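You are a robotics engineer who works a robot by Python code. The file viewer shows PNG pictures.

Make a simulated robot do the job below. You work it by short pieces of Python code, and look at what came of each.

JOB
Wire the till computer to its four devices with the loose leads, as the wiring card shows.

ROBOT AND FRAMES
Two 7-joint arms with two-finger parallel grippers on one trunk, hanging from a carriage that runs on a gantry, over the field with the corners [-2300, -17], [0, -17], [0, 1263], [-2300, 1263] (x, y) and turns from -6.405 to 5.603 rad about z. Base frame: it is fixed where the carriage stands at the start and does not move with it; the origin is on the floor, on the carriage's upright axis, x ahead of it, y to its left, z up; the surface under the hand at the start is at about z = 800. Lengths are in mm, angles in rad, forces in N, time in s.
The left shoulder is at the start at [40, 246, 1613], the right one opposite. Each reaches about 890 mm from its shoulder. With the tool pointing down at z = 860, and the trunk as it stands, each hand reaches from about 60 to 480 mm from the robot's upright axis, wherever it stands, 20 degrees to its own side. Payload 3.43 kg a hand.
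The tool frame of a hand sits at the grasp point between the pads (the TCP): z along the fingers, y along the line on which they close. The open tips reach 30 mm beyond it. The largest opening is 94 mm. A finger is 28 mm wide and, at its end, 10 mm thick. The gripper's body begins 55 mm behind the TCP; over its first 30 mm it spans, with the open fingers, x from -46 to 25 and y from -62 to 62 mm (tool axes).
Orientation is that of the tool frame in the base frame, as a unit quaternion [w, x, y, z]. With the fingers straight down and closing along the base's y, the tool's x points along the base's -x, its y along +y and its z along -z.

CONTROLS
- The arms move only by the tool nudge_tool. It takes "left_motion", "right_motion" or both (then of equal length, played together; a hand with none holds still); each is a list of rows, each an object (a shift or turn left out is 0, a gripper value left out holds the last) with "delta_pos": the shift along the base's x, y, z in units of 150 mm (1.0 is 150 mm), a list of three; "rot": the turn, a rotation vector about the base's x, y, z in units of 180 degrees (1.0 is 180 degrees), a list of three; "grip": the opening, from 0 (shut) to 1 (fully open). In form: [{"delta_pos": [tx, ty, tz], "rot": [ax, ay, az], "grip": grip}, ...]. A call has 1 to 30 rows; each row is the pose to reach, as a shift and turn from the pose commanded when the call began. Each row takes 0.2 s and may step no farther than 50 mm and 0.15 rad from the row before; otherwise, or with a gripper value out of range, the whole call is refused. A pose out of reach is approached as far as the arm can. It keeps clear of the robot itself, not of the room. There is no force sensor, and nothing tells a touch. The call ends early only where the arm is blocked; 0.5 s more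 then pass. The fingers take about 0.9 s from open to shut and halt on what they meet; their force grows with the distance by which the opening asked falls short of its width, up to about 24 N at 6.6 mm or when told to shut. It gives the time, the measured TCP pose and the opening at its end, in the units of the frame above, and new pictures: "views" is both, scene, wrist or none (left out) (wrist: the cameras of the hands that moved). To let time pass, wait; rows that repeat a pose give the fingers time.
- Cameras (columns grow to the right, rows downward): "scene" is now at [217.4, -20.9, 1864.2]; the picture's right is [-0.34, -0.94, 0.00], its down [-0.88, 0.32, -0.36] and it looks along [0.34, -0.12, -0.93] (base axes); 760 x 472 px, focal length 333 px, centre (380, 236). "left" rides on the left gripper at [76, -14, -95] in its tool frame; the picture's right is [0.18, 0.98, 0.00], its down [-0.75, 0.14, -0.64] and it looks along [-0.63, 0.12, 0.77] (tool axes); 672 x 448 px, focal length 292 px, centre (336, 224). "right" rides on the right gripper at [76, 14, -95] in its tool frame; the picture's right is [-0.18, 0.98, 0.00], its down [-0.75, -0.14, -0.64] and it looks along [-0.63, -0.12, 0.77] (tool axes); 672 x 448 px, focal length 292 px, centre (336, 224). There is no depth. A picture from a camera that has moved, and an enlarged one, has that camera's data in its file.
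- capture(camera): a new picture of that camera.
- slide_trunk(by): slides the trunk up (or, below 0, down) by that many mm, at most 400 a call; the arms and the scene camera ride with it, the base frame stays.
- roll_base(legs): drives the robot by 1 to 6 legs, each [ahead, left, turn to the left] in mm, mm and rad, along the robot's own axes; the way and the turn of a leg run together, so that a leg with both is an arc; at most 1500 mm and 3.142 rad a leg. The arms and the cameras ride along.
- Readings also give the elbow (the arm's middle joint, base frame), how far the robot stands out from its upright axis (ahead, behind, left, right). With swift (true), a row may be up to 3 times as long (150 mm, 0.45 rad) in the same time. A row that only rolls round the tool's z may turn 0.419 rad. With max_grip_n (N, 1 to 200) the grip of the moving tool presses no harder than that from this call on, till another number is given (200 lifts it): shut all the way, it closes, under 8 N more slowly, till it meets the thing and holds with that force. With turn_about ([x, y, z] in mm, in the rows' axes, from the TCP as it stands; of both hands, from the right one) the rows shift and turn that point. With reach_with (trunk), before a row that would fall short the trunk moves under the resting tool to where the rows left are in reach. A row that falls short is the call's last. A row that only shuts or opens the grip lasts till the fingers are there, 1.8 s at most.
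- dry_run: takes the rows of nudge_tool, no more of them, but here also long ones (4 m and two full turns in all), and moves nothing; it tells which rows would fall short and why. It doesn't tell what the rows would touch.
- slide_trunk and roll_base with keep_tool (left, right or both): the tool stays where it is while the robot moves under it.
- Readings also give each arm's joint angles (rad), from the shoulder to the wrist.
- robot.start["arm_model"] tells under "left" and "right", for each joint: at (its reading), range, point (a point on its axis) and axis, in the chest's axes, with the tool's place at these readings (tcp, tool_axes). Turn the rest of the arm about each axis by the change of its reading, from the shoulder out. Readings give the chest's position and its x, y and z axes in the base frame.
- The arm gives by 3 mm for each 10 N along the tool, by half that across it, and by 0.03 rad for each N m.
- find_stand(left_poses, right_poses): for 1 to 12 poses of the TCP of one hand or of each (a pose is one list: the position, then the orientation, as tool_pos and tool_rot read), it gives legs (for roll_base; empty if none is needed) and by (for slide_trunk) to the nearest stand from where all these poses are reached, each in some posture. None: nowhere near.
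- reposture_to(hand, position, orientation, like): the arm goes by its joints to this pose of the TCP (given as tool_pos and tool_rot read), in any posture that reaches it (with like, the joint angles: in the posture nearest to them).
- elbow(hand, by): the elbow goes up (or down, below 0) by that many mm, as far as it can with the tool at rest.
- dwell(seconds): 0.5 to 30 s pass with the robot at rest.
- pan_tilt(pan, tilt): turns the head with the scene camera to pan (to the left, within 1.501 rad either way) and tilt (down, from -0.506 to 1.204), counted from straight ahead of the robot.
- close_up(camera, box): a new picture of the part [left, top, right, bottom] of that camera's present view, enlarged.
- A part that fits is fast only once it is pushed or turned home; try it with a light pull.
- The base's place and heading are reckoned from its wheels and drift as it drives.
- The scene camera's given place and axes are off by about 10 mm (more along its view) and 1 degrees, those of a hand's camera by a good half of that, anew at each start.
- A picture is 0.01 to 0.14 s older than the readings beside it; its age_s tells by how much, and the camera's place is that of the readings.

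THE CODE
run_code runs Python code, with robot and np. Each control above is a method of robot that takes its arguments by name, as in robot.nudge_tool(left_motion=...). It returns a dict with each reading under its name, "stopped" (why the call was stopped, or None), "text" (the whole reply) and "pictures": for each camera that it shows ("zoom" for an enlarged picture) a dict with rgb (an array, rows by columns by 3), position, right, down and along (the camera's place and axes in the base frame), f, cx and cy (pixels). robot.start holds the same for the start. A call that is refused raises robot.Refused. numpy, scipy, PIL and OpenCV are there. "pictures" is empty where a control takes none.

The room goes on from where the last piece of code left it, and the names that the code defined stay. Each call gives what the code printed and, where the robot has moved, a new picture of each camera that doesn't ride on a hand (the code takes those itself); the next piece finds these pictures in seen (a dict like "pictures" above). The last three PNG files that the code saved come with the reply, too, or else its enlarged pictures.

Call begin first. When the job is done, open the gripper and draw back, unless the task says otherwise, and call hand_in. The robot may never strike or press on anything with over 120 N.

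Request:
begin()

```text
The code runs in /workdir/runs/start0.
time: 0.0
left_tool_pos: [580.2, 96.7, 1152.7]
left_tool_rot: [0.0, 0.001, 1.0, 0.0]
left_opening: 94.2
left_joint angles: [0.515, -0.136, -0.229, 1.143, -0.03, -1.674, 0.293]
left_elbow: [232.5, 192.3, 1336.4]
right_tool_pos: [462.1, -239.8, 1129.0]
right_tool_rot: [-0.001, 0.0, 1.0, -0.001]
right_opening: 94.0
right_joint angles: [0.091, -0.002, -0.017, 1.679, 0.0, -1.77, 0.017]
right_elbow: [101.6, -243.1, 1279.4]
trunk travel left (down, up): [-766.0, 15.0]
robot x, y, heading: [-4.4, 0.9, 0.003]
stands out: [629.0, 94.0, 311.0, 304.0]
chest position: [-0.7, -0.0, 1612.7]
chest axes: [[1.0, 0.0, 0.0], [0.0, 1.0, 0.0], [0.0, 0.0, 1.0]]
head pan, tilt: [-0.347, 1.201]
at 0 s; pictures: scene
```

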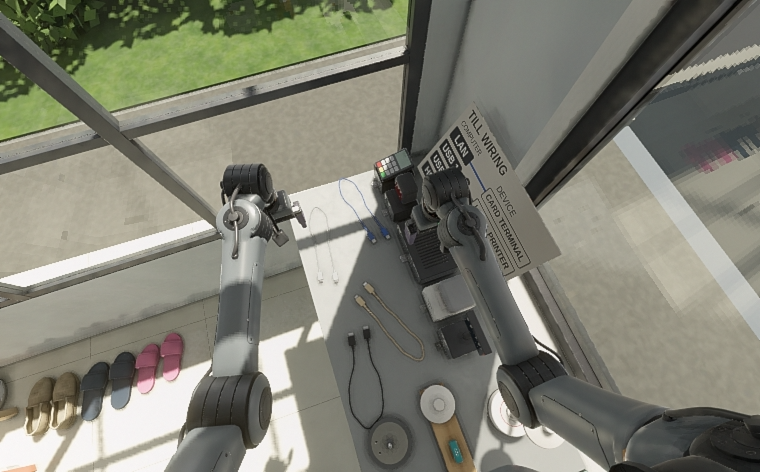

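```python
from PIL import Image
import os
print(os.getcwd())
print({k:v for k,v in robot.start.items() if k not in('pictures','text')})
def save(p,name):
    Image.fromarray(p['rgb'].astype('uint8')).save(name)
l=robot.capture(camera='left'); r=robot.capture(camera='right')
print(l['text']); print(l['pictures'].keys())
save(l['pictures']['left'],'l.png'); save(r['pictures']['right'],'r.png')
z=robot.close_up(camera='scene',box=[280,90,600,400])
save(z['pictures']['zoom'],'z.png')
print({k:v for k,v in z['pictures']['zoom'].items() if k!='rgb'}, z['pictures']['zoom']['rgb'].shape)
```

```text
/workdir/runs/start0
{'stopped': None, 'time': 0.0, 'left_tool_pos': [580.2, 96.7, 1152.7], 'left_tool_rot': [0.0, 0.001, 1.0, 0.0], 'left_opening': 94.2, 'left_joint angles': [0.515, -0.136, -0.229, 1.143, -0.03, -1.674, 0.293], 'left_elbow': [232.5, 192.3, 1336.4], 'right_tool_pos': [462.1, -239.8, 1129.0], 'right_tool_rot': [-0.001, 0.0, 1.0, -0.001], 'right_opening': 94.0, 'right_joint angles': [0.091, -0.002, -0.017, 1.679, 0.0, -1.77, 0.017], 'right_elbow': [101.6, -243.1, 1279.4], 'trunk travel left (down, up)': [-766.0, 15.0], 'robot x, y, heading': [-4.4, 0.9, 0.003], 'stands out': [629.0, 94.0, 311.0, 304.0], 'chest position': [-0.7, -0.0, 1612.7], 'chest axes': [[1.0, 0.0, 0.0], [0.0, 1.0, 0.0], [0.0, 0.0, 1.0]], 'head pan, tilt': [-0.347, 1.201], 'arm_model': {'left': {'at': [0.5147, -0.13544, -0.22864, 1.14302, -0.02915, -1.67377, 0.29409], 'range': [[-1.15192, 2.96706], [-0.40143, 2.56563], [-2.56563, 2.56563], [0.03491, 2.51327], [-1.46608, 1.46608], [-2.00713, 2.00713], [-3.00197, 3.00197]], 'point': [[40.0, 173.2, 0.0], [40.0, 246.2, 0.0], [89.6, 232.4, -87.6], [231.3, 193.4, -276.4], [506.1, 118.8, -278.4], [580.5, 96.2, -270.3], [580.5, 96.2, -325.3]], 'axis': [[0.0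, -1.0, 0.0], [0.8704, 0.0, 0.4923], [-0.4878, 0.1351, 0.8625], [-0.262, -0.9651, 0.003], [-0.0984, 0.0298, 0.9947], [-0.2898, -0.9571, 0.0], [0.0, 0.0, 1.0]], 'slides': [False, False, False, False, False, False, False], 'tcp': [580.5, 96.2, -460.3], 'tool_axes': [[-1.0, 0.0, 0.0], [0.0, 1.0, 0.0], [0.0, 0.0, -1.0]]}, 'right': {'at': [0.09093, -0.00175, -0.0171, 1.67883, -0.00087, -1.76976, 0.01798], 'range': [[-1.15192, 2.96706], [-0.40143, 2.56563], [-2.56563, 2.56563], [0.03491, 2.51327], [-1.46608, 1.46608], [-2.00713, 2.00713], [-3.00197, 3.00197]], 'point': [[40.0, -173.2, 0.0], [40.0, -246.2, 0.0], [49.2, -246.0, -101.2], [101.9, -245.1, -334.5], [385.5, -240.2, -309.3], [462.1, -238.8, -293.8], [462.1, -238.8, -348.8]], 'axis': [[0.0, -1.0, 0.0], [-0.9959, 0.0, -0.0908], [0.0908, 0.0017, -0.9959], [0.0172, -0.9999, -0.0001], [0.1976, 0.0035, -0.9803], [0.018, -0.9998, 0.0], [0.0, 0.0, -1.0]], 'slides': [False, False, False, False, False, False, False], 'tcp': [462.1, -238.8, -483.8], 'tool_axes': [[-1.0, -0.0001, 0.0], [-0.0001, 1.0, 0.0], [0.0, 0.0, -1.0]]}}}
taken
dict_keys(['left'])
{'position': array([ 217.4,  -20.9, 1864.2]), 'right': array([-0.34  , -0.9404,  0.    ]), 'down': array([-0.8765,  0.3169, -0.3624]), 'along': array([ 0.3408, -0.1232, -0.932 ]), 'f': 507.2, 'cx': 288.6, 'cy': 222.3, 'age_s': 0.034} (472, 760, 3)
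at 0 s; pictures: l.png, r.png, z.png
```

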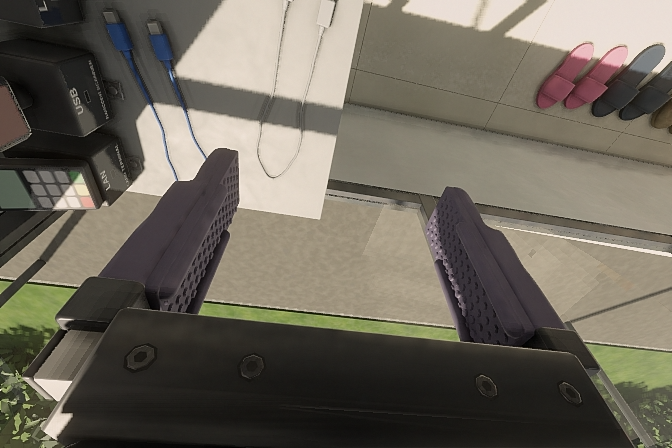

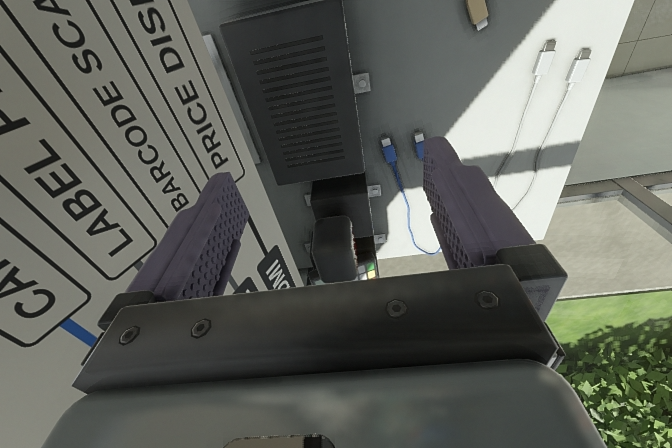

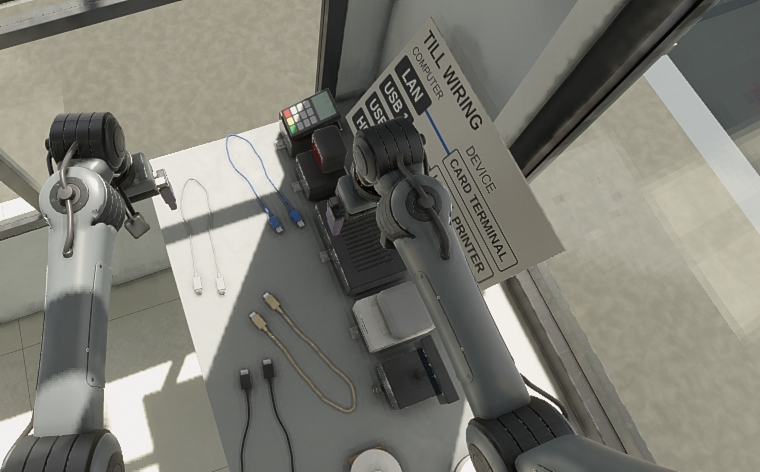

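```python
from scipy.spatial.transform import Rotation as Rot
import cv2, time
np.set_printoptions(precision=3,suppress=True,linewidth=150)
def ray(p,u,v):
    d=np.array(p['along'])+np.array(p['right'])*(u-p['cx'])/p['f']+np.array(p['down'])*(v-p['cy'])/p['f']
    return np.array(p['position'],float),d/np.linalg.norm(d)
def onplane(p,u,v,val=800,ax=2):
    o,d=ray(p,u,v); return o+d*(val-o[ax])/d[ax]
def proj(p,X):
    d=np.array(X,float)-np.array(p['position']); z=d@np.array(p['along'])
    return np.array([p['cx']+p['f']*(d@np.array(p['right']))/z,p['cy']+p['f']*(d@np.array(p['down']))/z])
def tri(obs):
    A=np.zeros((3,3));b=np.zeros(3)
    for p,u,v in obs:
        o,d=ray(p,u,v);M=np.eye(3)-np.outer(d,d);A+=M;b+=M@o
    X=np.linalg.solve(A,b)
    return X,[np.round(proj(p,X)-[u,v],1) for p,u,v in obs]
Z=z['pictures']['zoom']
for n,(u,v) in dict(corner=(150,160),edge=(220,420),white1=(197,285),white2=(220,283),whiteloop=(192,180),blue1=(277,224),blue2=(297,218),blueloop=(234,135),tan1=(258,320),tan2=(271,300),tanloop=(352,408),blk1=(245,378),blk2=(268,367),term=(285,150),scan=(300,190),pc1=(318,210),pc2=(350,295),prn=(357,330),disp=(380,390),cardcorner=(484,285),plate=(378,470)).items():
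    print(n,onplane(Z,u,v))
z=robot.close_up(camera='scene',box=[380,90,570,290]); save(z['pictures']['zoom'],'z.png')
```

```text
corner [866.568  92.84  800.   ]
edge [262.156 105.539 800.   ]
white1 [537.544  72.589 800.   ]
white2 [524.961  24.834 800.   ]
whiteloop [782.268  13.886 800.   ]
blue1 [ 611.552 -135.655  800.   ]
blue2 [ 609.89  -182.961  800.   ]
blueloop [ 863.864 -114.531  800.   ]
tan1 [421.863 -26.659 800.   ]
tan2 [452.677 -66.184 800.   ]
tanloop [ 194.799 -145.567  800.   ]
blk1 [320.387  35.124 800.   ]
blk2 [324.86  -15.346 800.   ]
term [ 783.33  -216.369  800.   ]
scan [ 672.828 -213.524  800.   ]
pc1 [ 612.029 -234.608  800.   ]
pc2 [ 405.6   -228.148  800.   ]
prn [ 332.189 -213.635  800.   ]
disp [ 207.004 -210.996  800.   ]
cardcorner [ 327.94  -507.151  800.   ]
plate [  76.161 -149.674  800.   ]
at 0 s; pictures: z.png
```

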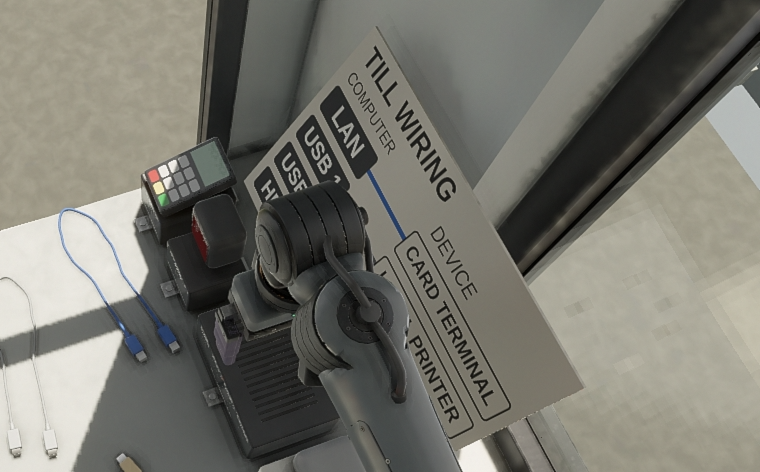

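```python
def q2R(q): return Rot.from_quat([q[1],q[2],q[3],q[0]])
def R2q(R):
    q=R.as_quat(); return [float(q[3]),float(q[0]),float(q[1]),float(q[2])]
S=dict(robot.start)
cmd={}
def meas(h): return np.array(S[h+'_tool_pos'],float),q2R(S[h+'_tool_rot'])
def sync(h=None):
    for k in ([h] if h else ['left','right']): cmd[k]=meas(k)
sync()
def upd(r):
    for k,v in r.items():
        if k not in('pictures',): S[k]=v
    return r
def mkrows(h,wps,step=40,astep=0.13):
    p0,R0=cmd[h]; p,R=p0,R0; rows=[]
    for w in wps:
        p1=p if w[0] is None else np.array(w[0],float); R1=R if len(w)<2 or w[1] is None else w[1]
        rv=(R1*R.inv()).as_rotvec()
        n=max(1,int(np.ceil(max(np.linalg.norm(p1-p)/step,np.linalg.norm(rv)/astep)-1e-9)))
        for i in range(1,n+1):
            rows.append((p+(p1-p)*i/n,Rot.from_rotvec(rv*i/n)*R,w[2] if len(w)>2 else None))
        p,R=p1,R1
    return rows
def enc(h,rows):
    p0,R0=cmd[h]; out=[]
    for p,R,g in rows:
        d={'delta_pos':[float(x) for x in (p-p0)/150],'rot':[float(x) for x in (R*R0.inv()).as_rotvec()/np.pi]}
        if g is not None: d['grip']=float(g)
        out.append(d)
    return out
def path(h,wps,step=40,astep=0.13,quiet=False,**kw):
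    rows=mkrows(h,wps,step,astep)
    while rows:
        ch=rows[:20]; rows=rows[20:]
        r=upd(robot.nudge_tool(**{h+'_motion':enc(h,ch)},**kw))
        cmd[h]=(ch[-1][0],ch[-1][1])
        p,R=meas(h)
        if r['stopped']:
            print('STOPPED',r['stopped'],'|',r['text'][:600]); sync(h); break
    p,R=meas(h)
    if not quiet: print(h,'at',p,'err',p-cmd[h][0],'rerr',(R*cmd[h][1].inv()).as_rotvec(),'open',S[h+'_opening'],'t',S['time'])
    return r
def move(h,p=None,R=None,g=None,**kw): return path(h,[(p,R,g)],**kw)
def rel(h,d,**kw): return move(h,cmd[h][0]+np.array(d,float),**kw)
def dry(h,wps):
    rows=mkrows(h,wps,1e9,1.0)
    r=robot.dry_run(**{h+'_motion':enc(h,rows)}); print(r['text']); return r
def grip(h,mm,**kw):
    r=upd(robot.nudge_tool(**{h+'_motion':[{'grip':float(np.clip(mm/94,0,1))}]},**kw)); print(h,'open',S[h+'_opening'],r['stopped']); return r
def cap(c,name=None):
    p=robot.capture(camera=c)['pictures'][c]
    if name: save(p,name)
    return p
def zoom(c,box,name=None):
    p=robot.close_up(camera=c,box=[int(round(b)) for b in box])['pictures']['zoom']
    if name: save(p,name)
    return p
r=move('left',[500,280,1200]); print(r['text'])
r=move('right',[440,-40,1150])
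zoom('scene',[370,90,600,330],'z.png');
```

```text
left at [ 499.1  280.3 1200.1] err [-0.9  0.3  0.1] rerr [-0.002 -0.002  0.002] open 94.2 t 4.2
time: 4.2
left_tool_pos: [499.1, 280.3, 1200.1]
left_tool_rot: [0.001, 0.0, 1.0, -0.001]
left_opening: 94.2
left_joint angles: [1.29, 0.778, -1.609, 1.534, -1.323, -0.192, 2.306]
left_elbow: [293.3, 462.7, 1541.9]
right_tool_pos: [462.0, -240.1, 1128.8]
right_tool_rot: [-0.001, 0.0, 1.0, -0.001]
right_opening: 94.0
right_joint angles: [0.091, -0.002, -0.017, 1.676, -0.002, -1.766, 0.017]
right_elbow: [100.6, -248.7, 1278.5]
left joints allow a turn about the tool's z of: [5.585, -0.698]
trunk travel left (down, up): [-766.0, 15.0]
robot x, y, heading: [-4.4, 0.9, 0.003]
stands out: [568.0, 94.0, 534.0, 304.0]
chest position: [-1.0, -0.6, 1614.3]
chest axes: [[1.0, -0.0001, 0.0], [0.0001, 1.0, -0.0002], [0.0, 0.0002, 1.0]]
head pan, tilt: [-0.347, 1.201]
right at [ 438.5  -38.9 1153. ] err [-1.5  1.1  3. ] rerr [ 0.    -0.004  0.   ] open 94.0 t 5.9
at 6 s; pictures: scene, z.png
```

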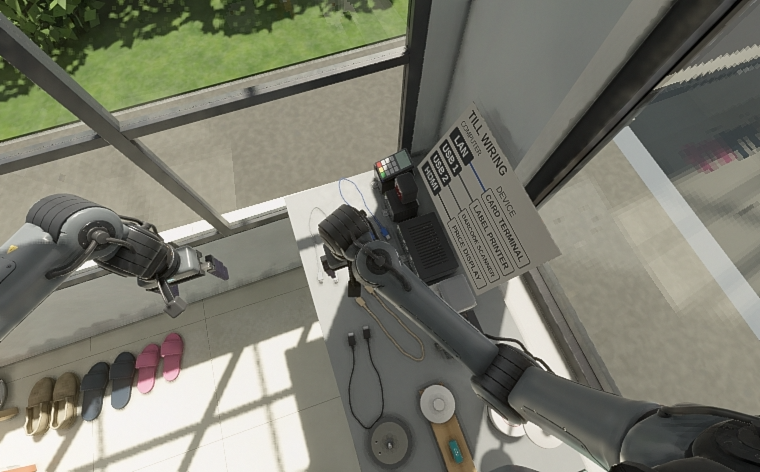

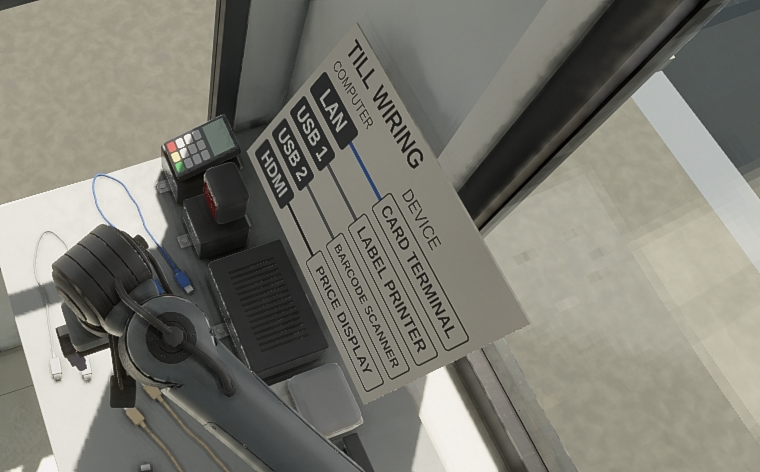

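```python
ims=[]
for i,(pan,tilt) in enumerate([(-1.5,1.2),(1.5,0.9),(-1.3,0.4)]):
    r=upd(robot.pan_tilt(pan=pan,tilt=tilt)); save(r['pictures']['scene'],f's{i}.png'); ims.append(r['pictures']['scene'])
upd(robot.pan_tilt(pan=0,tilt=0.5));
```

```text
at 15 s; pictures: scene, s0.png, s1.png, s2.png
```

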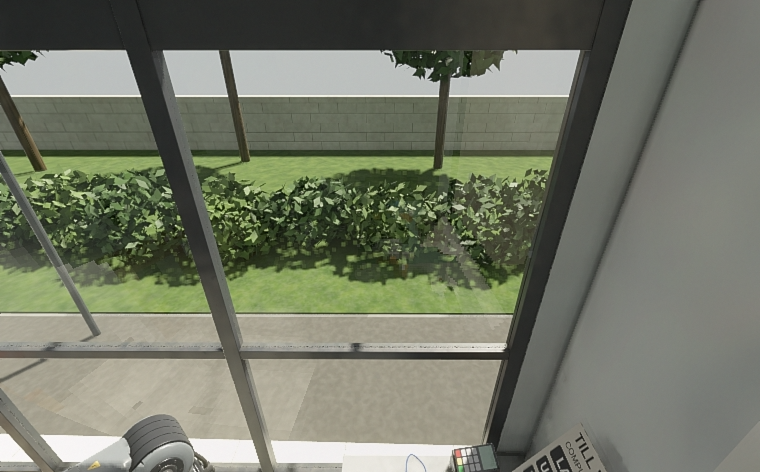

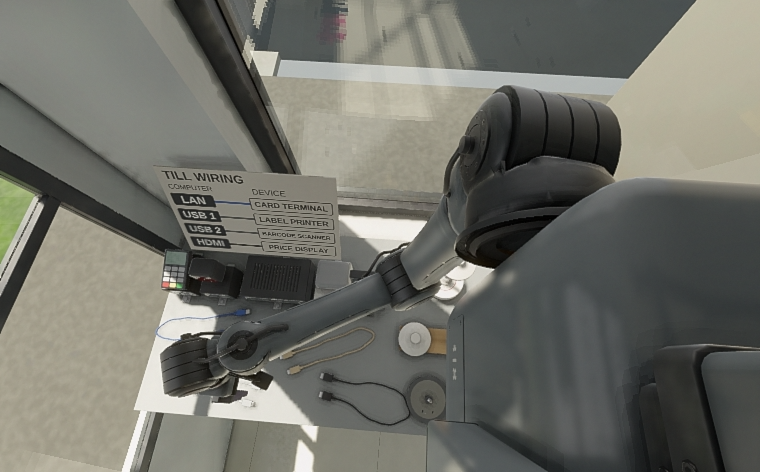

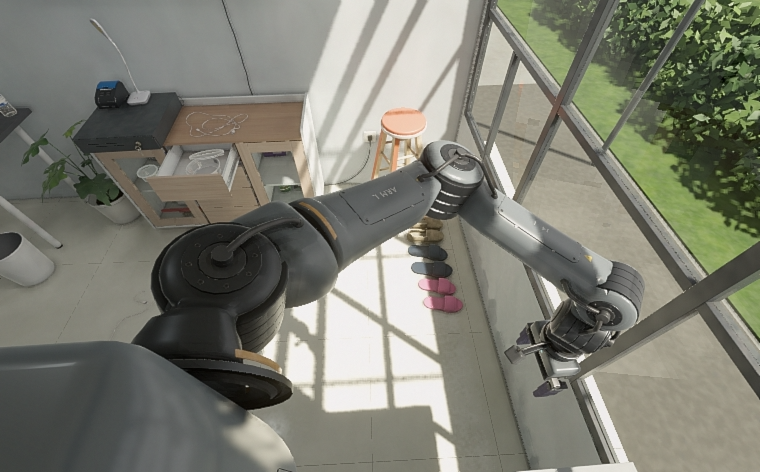

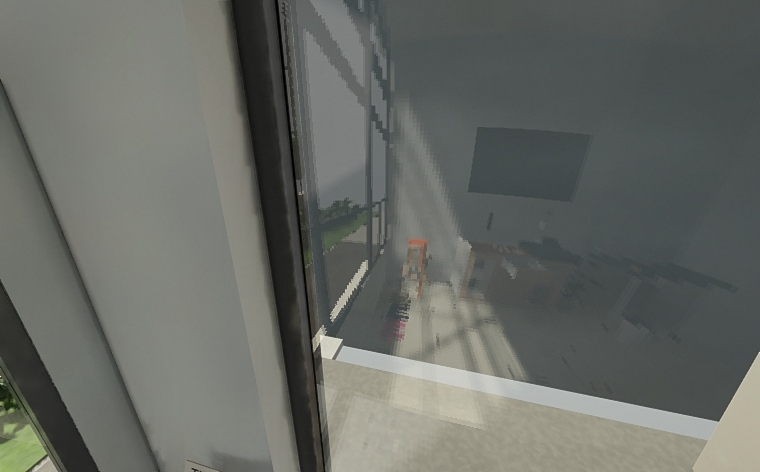

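```python
r=upd(robot.roll_base(legs=[[0,400,0]])); sync(); print(r['text'])
r=upd(robot.pan_tilt(pan=-1.0,tilt=1.1)); P1=r['pictures']['scene']
```

```text
time: 18.0
left_tool_pos: [500.0, 683.2, 1200.0]
left_tool_rot: [0.001, 0.003, 1.0, 0.001]
left_opening: 94.2
left_joint angles: [1.29, 0.777, -1.607, 1.531, -1.325, -0.192, 2.306]
left_elbow: [295.1, 864.8, 1540.9]
right_tool_pos: [437.5, 364.1, 1152.5]
right_tool_rot: [0.0, 0.003, 1.0, 0.0]
right_opening: 94.0
right_joint angles: [0.169, -0.066, -0.506, 1.632, 0.096, -1.813, 0.417]
right_elbow: [121.5, 198.1, 1286.0]
trunk travel left (down, up): [-767.0, 14.0]
robot x, y, heading: [0.1, 407.2, -0.003]
stands out: [569.0, 94.0, 533.0, 309.0]
chest position: [-1.7, 405.2, 1613.2]
chest axes: [[1.0, -0.0049, 0.0], [0.0049, 1.0, -0.0001], [0.0, 0.0001, 1.0]]
head pan, tilt: [-0.002, 0.499]
at 20 s; pictures: scene
```

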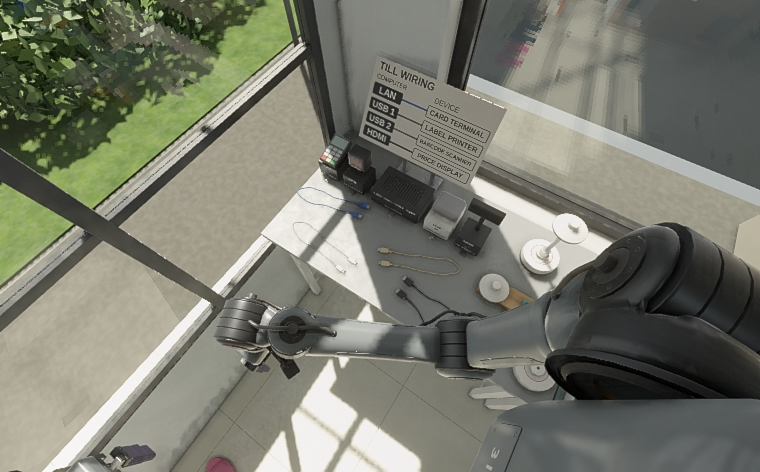

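```python
Za=zoom('scene',[300,130,520,265],'a.png')
Zb=zoom('scene',[345,175,465,245],'b.png')
Zc=zoom('scene',[280,180,480,330],'c.png')
```

```text
at 20 s; pictures: a.png, b.png, c.png
```

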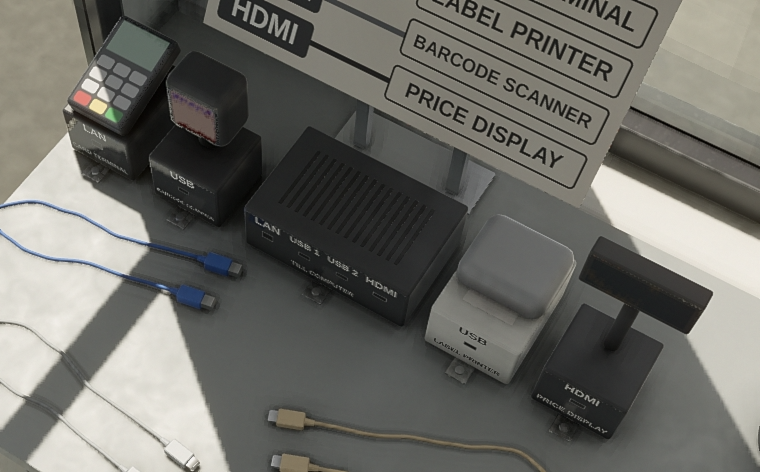

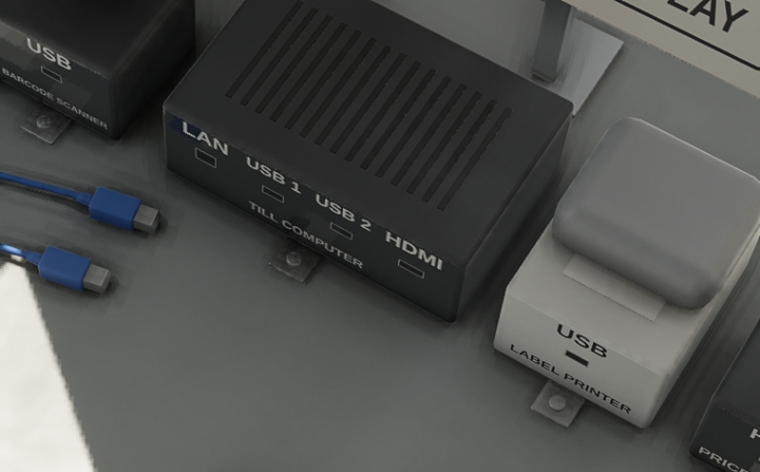

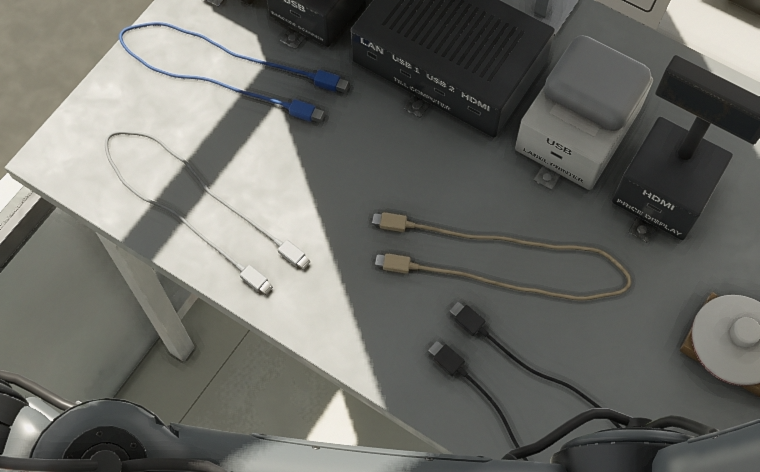

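```python
for n,(u,v) in dict(pcbotR=(455,320),pcbotL=(170,172),prnbotL=(497,350),prnbotR=(642,430),scanbotR=(118,140)).items(): print(n,onplane(Zb,u,v))
yf=onplane(Zb,455,320)[1]
for n,(u,v) in dict(tLAN=(100,148),sUSB=(183,190),LAN=(268,236),U1=(304,256),U2=(341,276),HDMI=(380,296),pUSB=(470,346),dHDMI=(577,404),pctop=(404,290)).items(): print(n,onplane(Za,u,v,yf,1))
for n,(u,v) in dict(blue1=(325,80),blue1t=(350,87),blue2=(302,110),blue2t=(326,116),w1=(290,252),w1t=(307,265),w2=(253,279),w2t=(269,291),t1=(394,221),t1t=(374,219),t2=(396,263),t2t=(376,260),b1=(470,320),b1t=(452,305),b2=(450,360),b2t=(432,345),corner=(5,175),edge=(440,450)).items(): print(n,onplane(Zc,u,v,808))
AM=robot.start['arm_model']
def fk(h,q):
    m=AM[h]; T=np.eye(4); pts=[];axs=[]
    for i in range(7):
        a=np.array(m['axis'][i]);a=a/np.linalg.norm(a);p=np.array(m['point'][i])
        pts.append(T[:3,:3]@p+T[:3,3]); axs.append(T[:3,:3]@a)
        Ri=Rot.from_rotvec(a*(q[i]-m['at'][i])).as_matrix(); Ti=np.eye(4);Ti[:3,:3]=Ri;Ti[:3,3]=p-Ri@p
        T=T@Ti
    return T[:3,:3]@np.array(m['tcp'])+T[:3,3], T[:3,:3]@np.array(m['tool_axes']).T, np.array(pts), np.array(axs)
print(fk('left',S['left_joint angles'])[:2], S['chest position'], S['left_tool_pos'])
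print(fk('left',[0,0,0,0,0,0,0]))
```

```text
pcbotR [ 402.958 -230.386  800.   ]
pcbotL [ 598.474 -227.103  800.   ]
prnbotL [ 372.725 -226.142  800.   ]
prnbotR [ 278.463 -225.14   800.   ]
scanbotR [ 637.765 -229.499  800.   ]
tLAN [ 799.263 -230.386  828.131]
sUSB [ 685.311 -230.386  832.92 ]
LAN [ 574.335 -230.386  831.786]
U1 [ 528.668 -230.386  830.318]
U2 [ 482.54  -230.386  829.901]
HDMI [ 434.982 -230.386  831.522]
pUSB [ 327.801 -230.386  827.997]
dHDMI [ 206.232 -230.386  826.614]
pctop [ 410.034 -230.386  866.141]
blue1 [ 611.536 -183.345  808.   ]
blue1t [ 580.977 -191.156  808.   ]
blue2 [ 611.266 -134.328  808.   ]
blue2t [ 582.908 -142.69   808.   ]
w1 [520.321  21.972 808.   ]
w1t [495.923  24.655 808.   ]
w2 [536.152  69.567 808.   ]
w2t [513.533  71.573 808.   ]
t1 [443.793 -70.943 808.   ]
t1t [463.92  -61.054 808.   ]
t2 [415.187 -29.44  808.   ]
t2t [435.527 -20.699 808.   ]
b1 [314.077 -16.335 808.   ]
b1t [338.842 -20.564 808.   ]
b2 [309.642  32.795 808.   ]
b2t [333.934  28.972 808.   ]
corner [848.327 117.998 808.   ]
edge [270.533 118.32  808.   ]
(array([ 499.638,  279.559, -413.591]), array([[-1.   , -0.001,  0.004],
       [-0.001,  1.   ,  0.   ],
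       [-0.004,  0.   , -1.   ]])) [-1.6, 405.7, 1613.2] [499.8, 684.1, 1199.5]
(array([  40.085,  246.07 , -890.038]), array([[-1., -0.,  0.],
       [-0.,  1., -0.],
       [-0., -0., -1.]]), array([[  40.   ,  173.2  ,    0.   ],
       [  40.   ,  246.2  ,    0.   ],
       [  40.051,  246.119, -101.609],
       [  71.251,  246.157, -338.826],
       [  40.013,  246.141, -621.86 ],
       [  40.079,  246.071, -700.038],
       [  40.081,  246.071, -755.038]]), array([[ 0., -1.,  0.],
       [ 1.,  0.,  0.],
       [-0.,  0.,  1.],
       [ 0., -1.,  0.],
       [ 1.,  0.,  0.],
       [ 0., -1.,  0.],
       [-0.,  0.,  1.]]))
at 20 s; pictures: none, as the robot has not moved
```

```python
def toolR(yaw_deg,tilt_deg):
    # plug points along horizontal direction yaw; camera on the cable side
    return Rot.from_euler('z',yaw_deg,degrees=True)*Rot.from_euler('y',-tilt_deg,degrees=True)*q2R([0,0,1,0])
print(toolR(-90,30).as_matrix())
def ik(h,p,R,q0,it=60):
    lo=np.array(AM[h]['range'])[:,0];hi=np.array(AM[h]['range'])[:,1];q=np.array(q0,float);mid=(lo+hi)/2
    for k in range(it):
        t,M,pts,axs=fk(h,q)
        e=np.r_[(p-t)/300,Rot.from_matrix(R@M.T).as_rotvec()]
        J=np.vstack([np.cross(axs,t-pts).T/300,axs.T])
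        Ji=J.T@np.linalg.inv(J@J.T+1e-3*np.eye(6))
        g=-(((q-mid)/(hi-lo)*2)**5)*0.3*(k<it-10)
        dq=Ji@e+(np.eye(7)-Ji@J)@g
        dq*=min(1,0.4/np.abs(dq).max())
        q=np.clip(q+dq,lo,hi)
    t,M,pts,axs=fk(h,q)
    return q,np.linalg.norm(p-t)+300*np.linalg.norm(Rot.from_matrix(R@M.T).as_rotvec()),np.min(np.minimum(q-lo,hi-q)),pts
def evalstand(x0,y0,hd,zc,poses,h='left'):
    Rb=Rot.from_euler('z',hd,degrees=True).as_matrix(); out=[]
    for p,R in poses:
        q,e,m,pts=ik(h,Rb.T@(np.array(p)-[x0,y0,zc]),Rb.T@R.as_matrix(),[0.3,0.3,0,1.5,0,-1.0,0],40)
        out.append((e,m,q,Rb@pts[3]+[x0,y0,zc]))
    return out
T=30
poses=[([799,-200,850],toolR(-90,T)),([799,-120,880],toolR(-90,T)),([500,-200,850],toolR(-90,T)),([206,-200,850],toolR(-90,T)),([206,-120,880],toolR(-90,T)),([625,-180,825],toolR(195,T)),([545,70,825],toolR(175,T)),([405,-35,825],toolR(25,T)),([295,35,825],toolR(-10,T))]
t0=time.time()
for hd in(-45,-65,-85):
  for y0 in (0,100,200):
    for zc in (1300,1400):
        o=evalstand(0,y0,hd,zc,poses); print(hd,y0,zc,' '.join('%3.0f/%.2f'%(e,m) for e,m,q,_ in o))
print(time.time()-t0)
```

```text
[[-0.     1.     0.   ]
 [ 0.866  0.    -0.5  ]
 [-0.5    0.    -0.866]]
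-45 0 1300   6/0.24   0/0.46  66/0.00   0/0.34   0/0.10   0/0.27   0/0.17   0/0.16   0/0.19
-45 0 1400  68/0.40 109/0.00   0/0.50   0/0.62   0/0.38  27/0.00   0/0.18   0/0.13   0/0.36
-45 100 1300  61/0.40   1/0.14   0/0.32   0/0.55   0/0.32  25/0.00   0/0.20   0/0.09   0/0.27
-45 100 1400 108/0.01  59/0.40   0/0.55   0/0.56   0/0.57  81/0.00  58/0.00   0/0.35   0/0.30
-45 200 1300 116/0.00  59/0.40   0/0.43   0/0.35   0/0.46  97/0.31 134/0.00   0/0.10   0/0.22
-45 200 1400 165/0.00 102/0.00   0/0.43   0/0.38   0/0.53 151/0.30   0/0.31   0/0.41   0/0.19
-65 0 1300   0/0.43   0/0.04 145/0.00   0/0.19   0/0.00   4/0.00   0/0.23   0/0.21   0/0.09
-65 0 1400   0/0.29   0/0.44   0/0.50   0/0.49   0/0.31   0/0.35   0/0.40   0/0.15   0/0.27
-65 100 1300   0/0.43   0/0.41   0/0.04   0/0.39   0/0.14   0/0.23   0/0.25   0/0.08   0/0.18
-65 100 1400  45/0.40   0/0.41   0/0.59   0/0.67   0/0.43   6/0.05   0/0.32   0/0.05   0/0.28
-65 200 1300  44/0.40   0/0.45   0/0.43   0/0.53   0/0.37   8/0.06   0/0.23   0/0.03   0/0.17
-65 200 1400  94/0.00  36/0.40   0/0.61   0/0.57   0/0.63  79/0.45   0/0.22   0/0.29   0/0.19
-85 0 1300   0/0.13   0/0.21   0/0.34   0/0.10  30/0.00   0/0.44  59/0.00   0/0.18  22/0.00
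-85 0 1400   0/0.40   0/0.26   0/0.50   0/0.41   0/0.29   0/0.33   0/0.15   0/0.23   0/0.14
-85 100 1300   0/0.37   0/0.11   0/0.42   0/0.22   0/0.03   0/0.28   0/0.04   0/0.15   0/0.09
-85 100 1400   0/0.35   0/0.40   0/0.54   0/0.52   0/0.33   0/0.35   0/0.33   0/0.07   0/0.25
-85 200 1300   0/0.44   0/0.36   0/0.17   0/0.43   0/0.17   0/0.24   0/0.19   0/0.05   0/0.18
-85 200 1400  40/0.40   0/0.41   0/0.62   0/0.70   0/0.45   8/0.25   0/0.49   0/0.30   0/0.19
3.584120750427246
at 20 s; pictures: none, as the robot has not moved
```

```python
r=move('left',[450,660,1250],toolR(0,-45))
cap('left','l.png')
r=upd(robot.roll_base(legs=[[-450,200,-1.0]])); sync(); print(r['text'])
r=upd(robot.pan_tilt(pan=-0.6,tilt=0.9)); P2=r['pictures']['scene']
```

```text
left at [ 451.2  661.1 1248.2] err [ 1.2  1.1 -1.8] rerr [-0.001 -0.036 -0.002] open 94.2 t 21.5
time: 24.4
left_tool_pos: [167.3, 541.5, 1248.2]
left_tool_rot: [-0.321, 0.446, 0.817, 0.176]
left_opening: 94.2
left_joint angles: [1.623, 0.176, -2.543, 1.004, -1.48, 1.052, 2.035]
left_elbow: [154.9, 619.5, 1608.5]
right_tool_pos: [-87.2, 390.6, 1153.7]
right_tool_rot: [0.0, 0.48, 0.877, 0.0]
right_opening: 94.0
right_joint angles: [0.168, -0.066, -0.506, 1.625, 0.099, -1.805, 0.412]
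right_elbow: [-399.3, 564.2, 1290.9]
trunk travel left (down, up): [-770.0, 11.0]
robot x, y, heading: [-292.0, 780.4, -1.001]
stands out: [644.0, 94.0, 367.0, 309.0]
chest position: [-291.0, 782.2, 1617.5]
chest axes: [[0.5398, -0.8418, 0.0001], [0.8418, 0.5398, -0.0001], [0.0, 0.0001, 1.0]]
head pan, tilt: [-1.0, 1.101]
cut short: leg 1
at 26 s; pictures: scene, l.png
```

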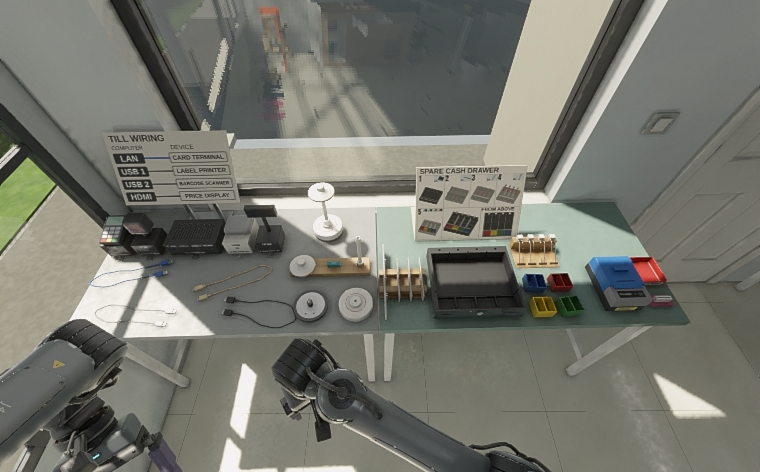

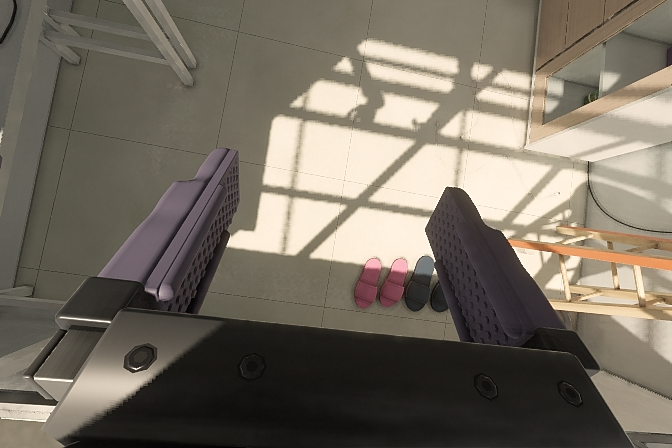

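```python
def chest():
    return np.array(S['chest position'],float),np.array(S['chest axes'],float).T
def worldfk(h,q):
    c,B=chest(); t,M,pts,_=fk(h,q); return B@t+c,Rot.from_matrix(B@M),pts@B.T+c
def wik(h,p,R,q0):
    c,B=chest(); q,e,m,pts=ik(h,B.T@(np.array(p,float)-c),B.T@R.as_matrix(),q0); return q,e,m,pts@B.T+c
def repost(h,p,R,like):
    r=upd(robot.reposture_to(hand=h,position=[float(x) for x in p],orientation=R2q(R),like=[float(x) for x in like])); sync(h)
    print(h,r['stopped'],S[h+'_tool_pos'],S[h+'_joint angles'],S[h+'_elbow']); return r
q=[0.2,0.2,0,1.6,0,-1.7,0]
p,R,pts=worldfk('left',q); print(p)
repost('left',p,R,q)
c,B=chest(); hd=np.degrees(np.arctan2(B[1,0],B[0,0]))
p=B@np.array([380,200,-420])+c; R=toolR(hd-125,45)
print(wik('left',p,R,q)[:3])
dry('left',[(p,R)])
```

```text
[ 284.885  541.811 1164.998]
left None [284.1, 543.4, 1165.3] [0.199, 0.199, 0.007, 1.602, -0.03, -1.702, 0.024] [47.1, 835.7, 1295.4]
(array([ 0.25 , -0.362,  0.528,  1.717,  0.003, -2.007, -2.502]), np.float64(210.6396879158376), np.float64(0.0))
left hand would fall short: row 2, 3 (row 2: the arm would meet the robot's body; short by 23.0 mm and 0.244 rad; another posture of the arm reaches the last pose; with reach_with the robot looks for a place from which the rows are in reach)
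at 31 s; pictures: scene
```

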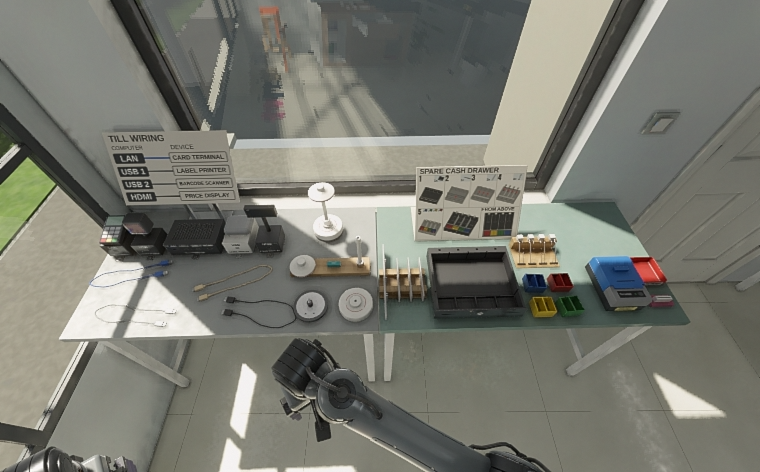

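```python
p=B@np.array([330,150,-480])+c; R=toolR(hd-115,25)
print(wik('left',p,R,q)[:3])
r=dry('left',[(p,R)])
if 'short' not in r['text']:
    move('left',p,R); L=cap('left','l.png')
```

```text
(array([-0.182, -0.251,  0.026,  1.932,  0.369, -1.972, -2.412]), np.float64(4.64116453102638e-13), np.float64(0.035246178071695944))
every row is in reach
left at [  14.4  585.6 1137.4] err [ 1.247 -0.161  0.2  ] rerr [ 0.007  0.005 -0.006] open 94.2 t 36.2
at 36 s; pictures: scene, l.png
```

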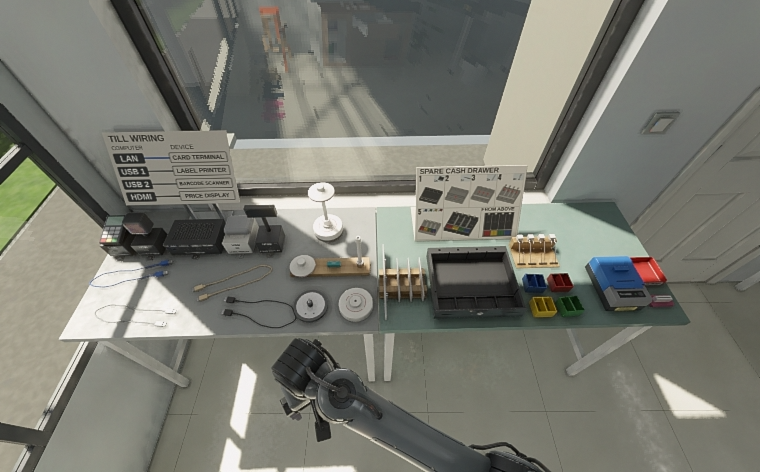

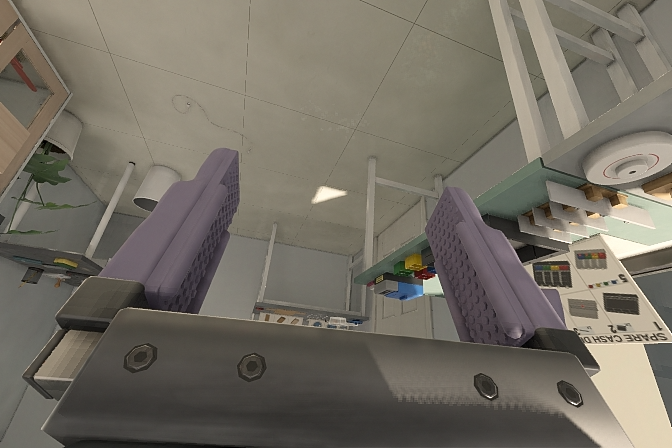

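```python
p=B@np.array([300,120,-440])+c; R=toolR(hd-115,55)
print(wik('left',p,R,S['left_joint angles'])[:3])
r=dry('left',[(p,R)])
if 'short' not in r['text']:
    move('left',p,R); L=cap('left','l.png')
    print([proj(L,c+[0,0,-dz]) for dz in (0,100,200,300,400)])
```

```text
(array([-0.055, -0.401,  0.355,  1.895,  0.361, -2.007, -2.627]), np.float64(223.7615277426412), np.float64(0.0))
left hand would fall short: row 1 (row 1: the arm would meet the robot's body; short by 57.0 mm and 0.506 rad; another posture of the arm reaches the last pose; with reach_with the robot looks for a place from which the rows are in reach)
at 36 s; pictures: scene
```

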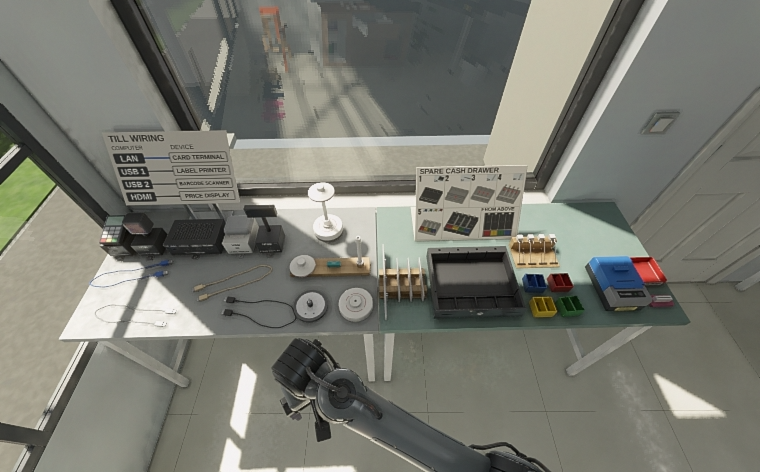

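```python
CAM0={'left':(np.array([76,-14,-95.]),np.array([[0.18,0.98,0],[-0.75,0.14,-0.64],[-0.63,0.12,0.77]]))}
rng=np.random.default_rng(0); lo,hi=np.array(AM['left']['range']).T; best=[]
for i in range(6000):
    q=np.array([0.2,0.4,0,1.5,0,-1.3,0])+rng.normal(size=7)*[.5,.4,.6,.5,.7,.6,1.2]
    if (q<lo+.15).any() or (q>hi-.15).any(): continue
    t,M,pts,_=fk('left',q)
    if np.hypot(*t[:2])<380 or t[1]<100: continue
    cp=t+M@CAM0['left'][0]; A=CAM0['left'][1]@M.T; ok=True
    for dz in(150,450):
        d=A@(np.array([0,0,-dz])-cp)
        u,v=336+292*d[0]/d[2],224+292*d[1]/d[2]
        if d[2]<0 or not((20<u<650 and 10<v<150) or (250<u<420 and 10<v<290)): ok=False
    if ok: best.append((np.linalg.norm(q-np.array(S['left_joint angles'])),q,t))
best.sort(key=lambda x:x[0]); print(len(best)); [print(b) for b in best[:3]]
q=best[0][1]; p,R,pts=worldfk('left',q); print(p,pts)
```

```text
0
Traceback (most recent call last):
  File "code13", line 16, in <module>
    q=best[0][1]; p,R,pts=worldfk('left',q); print(p,pts)
      ~~~~^^^
IndexError: list index out of range
at 36 s; pictures: none, as the robot has not moved
```

```python
best=[]
for i in range(12000):
    q=lo+.12+(hi-lo-.24)*rng.random(7); q[0]=rng.uniform(-.3,1.5); q[1]=rng.uniform(0,1.2); q[2]=rng.uniform(-1.5,1.5)
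    t,M,pts,_=fk('left',q)
    if np.hypot(*t[:2])<300 or t[1]<100: continue
    cp=t+M@CAM0['left'][0]; A=CAM0['left'][1]@M.T; ok=True
    for dz in(200,420):
        d=A@(np.array([0,0,-dz])-cp)
        u,v=336+292*d[0]/d[2],224+292*d[1]/d[2]
        if d[2]<0 or not((20<u<650 and 10<v<170) or (250<u<420 and 10<v<300)): ok=False
    if ok: best.append((np.linalg.norm(q-np.array(S['left_joint angles'])),q,t))
best.sort(key=lambda x:x[0]); print(len(best)); [print(b) for b in best[:6]]
```

```text
30
(np.float64(3.8046702187517107), array([ 0.263,  1.123, -0.141,  2.079, -1.174,  0.834, -1.171]), array([ 357.34 ,  207.186, -158.507]))
(np.float64(4.15429696636489), array([ 0.624,  0.922,  0.42 ,  2.321, -0.235,  1.804, -2.211]), array([136.828, 289.152, 117.78 ]))
(np.float64(4.204645176528602), array([-0.262,  1.018, -0.753,  1.58 ,  0.411,  1.72 , -1.144]), array([ 230.839,  277.534, -351.832]))
(np.float64(4.2732709794356225), array([ 1.245,  0.436,  0.445,  2.277,  0.283,  1.788, -1.393]), array([ 67.493, 328.455, 151.321]))
(np.float64(4.373116730276214), array([ 0.271,  1.18 ,  0.679,  2.292, -1.189,  1.686, -2.367]), array([176.125, 286.064,  84.51 ]))
(np.float64(4.452152477973881), array([ 0.791,  0.552,  1.201,  2.305, -1.232,  1.705, -2.39 ]), array([ 78.083, 360.075, 103.445]))
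at 36 s; pictures: none, as the robot has not moved
```

```python
q=best[0][1]; p,R,pts=worldfk('left',q); print(p)
try:
    qq=[0.2,0.4,0,1.6,0,-1.2,-0.3]; p_,R_,_=worldfk('left',qq); repost('left',p_,R_,qq)
    repost('left',p,R,q); L=cap('left','l.png'); c,B=chest()
    print([proj(L,c+[0,0,-dz]) for dz in (0,100,200,300,400,500)])
except robot.Refused as e: print(e)
```

```text
[  76.05   593.553 1458.729]
left None [411.7, 526.3, 1229.4] [0.202, 0.398, 0.0, 1.597, 0.005, -1.201, -0.312] [98.7, 873.4, 1319.0]
left None [76.8, 593.7, 1459.8] [0.267, 1.168, -0.176, 2.087, -1.112, 0.85, -1.152] [234.7, 992.2, 1494.5]
[array([498.449, 272.443]), array([433.201, 266.222]), array([374.965, 260.669]), array([322.669, 255.683]), array([275.448, 251.181]), array([232.597, 247.095])]
at 43 s; pictures: scene, l.png
```

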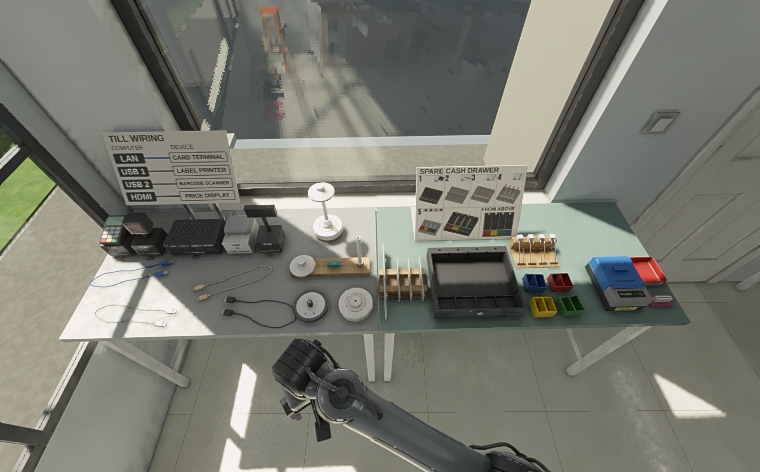

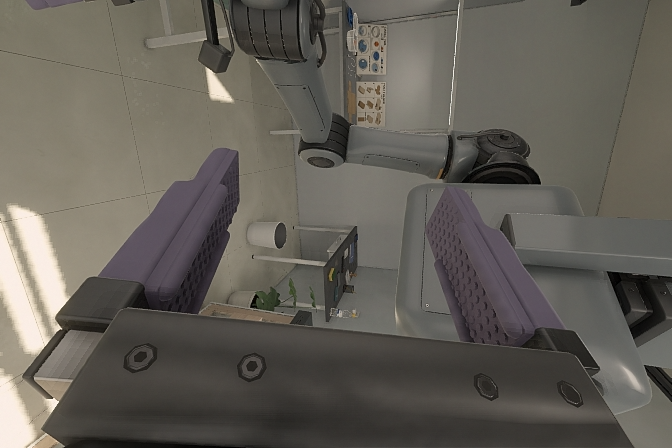

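```python
ql=[0.1,0.45,0,1.95,0,-1.6,0]; p,R,pts=worldfk('left',ql); print(fk('left',ql)[0],fk('left',ql)[2][3])
repost('left',p,R,ql)
qr=[-0.1,0.7,0,2.25,0,-1.0,0]; print(fk('right',qr)[0],fk('right',qr)[2])
p,R,pts=worldfk('right',qr); repost('right',p,R,qr)
print(S['stands out'],S['robot x, y, heading'])
```

```text
[ 518.368  425.593 -325.373] [ 101.553  393.54  -300.469]
left None [343.8, 577.1, 1291.3] [0.096, 0.449, 0.002, 1.953, -0.007, -1.6, 0.005] [93.6, 911.2, 1315.9]
[ 534.748 -372.518 -200.425] [[  40.    -173.2      0.   ]
 [  40.    -246.2      0.   ]
 [  32.212 -311.647  -77.345]
 [  45.255 -464.444 -260.893]
 [ 295.684 -365.596 -168.142]
 [ 359.917 -333.922 -136.828]
 [ 410.526 -345.095 -155.238]]
right None [-318.3, 132.5, 1416.3] [-0.058, 1.033, -0.188, 2.251, 0.073, -1.007, 0.307] [-708.3, 445.3, 1437.2]
[570.0, 94.0, 491.0, 619.0] [-292.2, 780.7, -1.001]
at 49 s; pictures: scene
```

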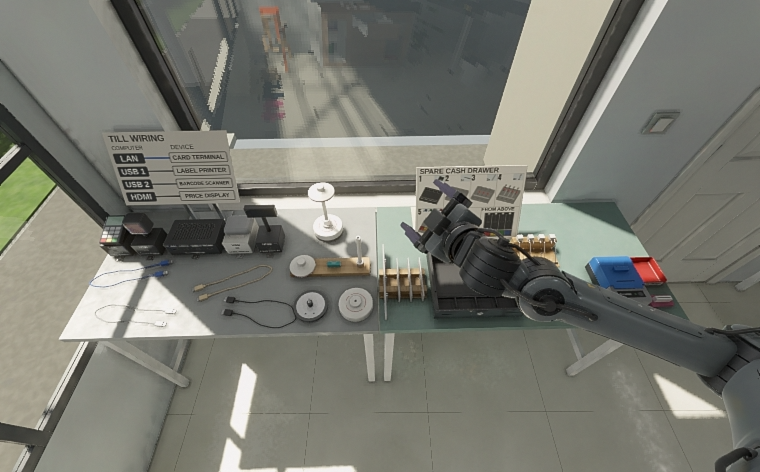

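```python
c,B=chest(); hd=np.degrees(np.arctan2(B[1,0],B[0,0]))
pr=B@np.array([370,-420,-270])+c; Rr=toolR(hd+10,40)
r=dry('right',[(pr,Rr)])
if 'short' not in r['text']: move('right',pr,Rr)
pl=B@np.array([330,380,-370])+c; Rl=toolR(hd-10,30)
r=dry('left',[(pl,Rl)])
if 'short' not in r['text']: move('left',pl,Rl)
print(S['text'])
```

```text
every row is in reach
right at [-446.2  243.3 1345.6] err [ 0.809 -1.523 -1.1  ] rerr [-0.007  0.001 -0.002] open 94.0 t 51.7
every row is in reach
left at [ 205.5  708.4 1247.6] err [ 0.577 -1.859  0.9  ] rerr [-0.003 -0.002  0.001] open 94.2 t 54.5
time: 54.5
left_tool_pos: [205.5, 708.4, 1247.6]
left_tool_rot: [0.217, 0.535, 0.804, -0.144]
left_opening: 94.2
left_joint angles: [-0.176, -0.169, 0.41, 2.346, 1.117, -1.813, -1.682]
left_elbow: [-118.0, 884.2, 1282.6]
right_tool_pos: [-446.3, 243.6, 1345.5]
right_tool_rot: [0.314, 0.377, 0.86, -0.141]
right_opening: 94.0
right_joint angles: [-0.634, 0.906, 0.782, 2.367, -1.227, -0.417, 1.531]
right_elbow: [-766.2, 543.6, 1447.8]
left joints allow a turn about the tool's z of: [0.698, -0.698]
trunk travel left (down, up): [-770.0, 11.0]
robot x, y, heading: [-292.2, 780.7, -1.001]
stands out: [409.0, 131.0, 449.0, 603.0]
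chest position: [-292.3, 782.1, 1617.1]
chest axes: [[0.5397, -0.8419, 0.0], [0.8419, 0.5397, 0.0], [0.0, 0.0, 1.0]]
head pan, tilt: [-0.602, 0.901]
at 54 s; pictures: scene
```

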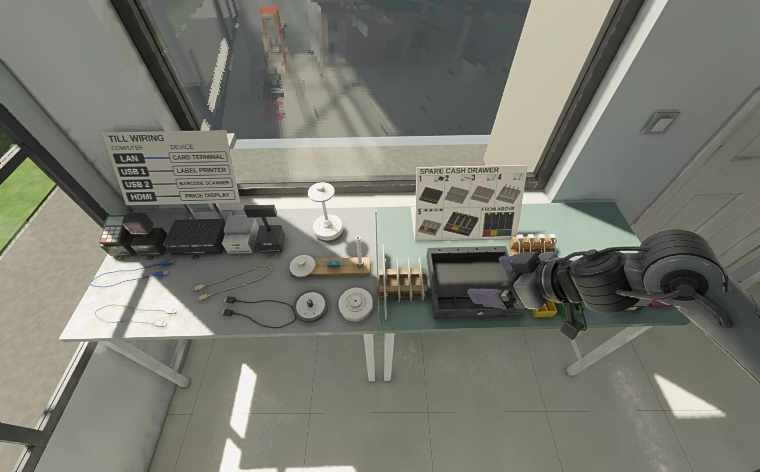

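```python
P=seen['scene']
for n,(b,t) in dict(card2=((414,240),(416,167)),stand=((328,230),(321,189)),peg=((360,266),(358,238)),board=((385,318),(384,290)),disp=((268,240),(261,206))).items():
    X=onplane(P,*b); print(n,X,onplane(P,*t,X[1],1))
print(onplane(P,104,132,-380,1),onplane(P,228,131,-380,1),onplane(P,378,208),onplane(P,380,333))
```

```text
card2 [-375.799 -275.792  800.   ] [-351.335 -275.792 1186.07 ]
stand [ -16.622 -340.872  800.   ] [ -19.874 -340.872 1037.27 ]
peg [-153.153 -154.652  800.   ] [-154.513 -154.652  976.938]
board [-241.65    64.796  800.   ] [-236.292   64.796  998.194]
disp [ 228.046 -295.064  800.   ] [ 200.55  -295.064 1002.379]
[ 637.938 -380.    1267.149] [ 249.442 -380.    1262.421] [-232.006 -461.589  800.   ] [-222.452  118.57   800.   ]
at 54 s; pictures: none, as the robot has not moved
```

```python
qr=[-0.35,1.35,0,1.75,0,-0.3,0]; t,M,pts,_=fk('right',qr); print(t,pts)
qr=[-0.9,0.9,0.0,2.3,0,0.0,0]; t,M,pts,_=fk('right',qr); print(t,pts)
qr=[0.0,1.4,-0.0,0.5,0,-0.2,0]; t,M,pts,_=fk('right',qr); print(t,pts)
qr=[0.0,1.35,-0.0,0.9,0,-0.9,0]; t,M,pts,_=fk('right',qr); print(t,pts)
```

```text
[ 561.02  -566.298 -266.694] [[  40.    -173.2      0.   ]
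 [  40.    -246.2      0.   ]
 [  32.336 -345.346  -20.917]
 [  43.951 -576.723  -80.388]
 [ 312.272 -557.603 -173.801]
 [ 385.558 -543.956 -197.312]
 [ 436.349 -550.423 -217.396]]
[ 330.393 -242.137 -360.84 ] [[  40.    -173.2      0.   ]
 [  40.    -246.2      0.   ]
 [  -9.51  -325.786  -39.254]
 [-105.483 -511.562 -155.374]
 [ 119.106 -382.139 -273.262]
 [ 180.681 -341.301 -298.767]
 [ 224.019 -312.596 -316.735]]
[  273.109 -1086.048  -144.816] [[  40.    -173.2      0.   ]
 [  40.    -246.2      0.   ]
 [  39.973 -346.335  -17.293]
 [  71.276 -580.016  -57.547]
 [ 179.443 -839.598 -102.323]
 [ 216.962 -907.171 -113.989]
 [ 233.215 -958.951 -122.912]]
[  334.742 -1005.11   -170.323] [[  40.    -173.2      0.   ]
 [  40.    -246.2      0.   ]
 [  39.973 -345.346  -22.277]
 [  71.276 -576.723  -74.159]
 [ 273.483 -772.353 -118.082]
 [ 334.744 -819.719 -128.727]
 [ 334.743 -873.385 -140.768]]
at 54 s; pictures: none, as the robot has not moved
```

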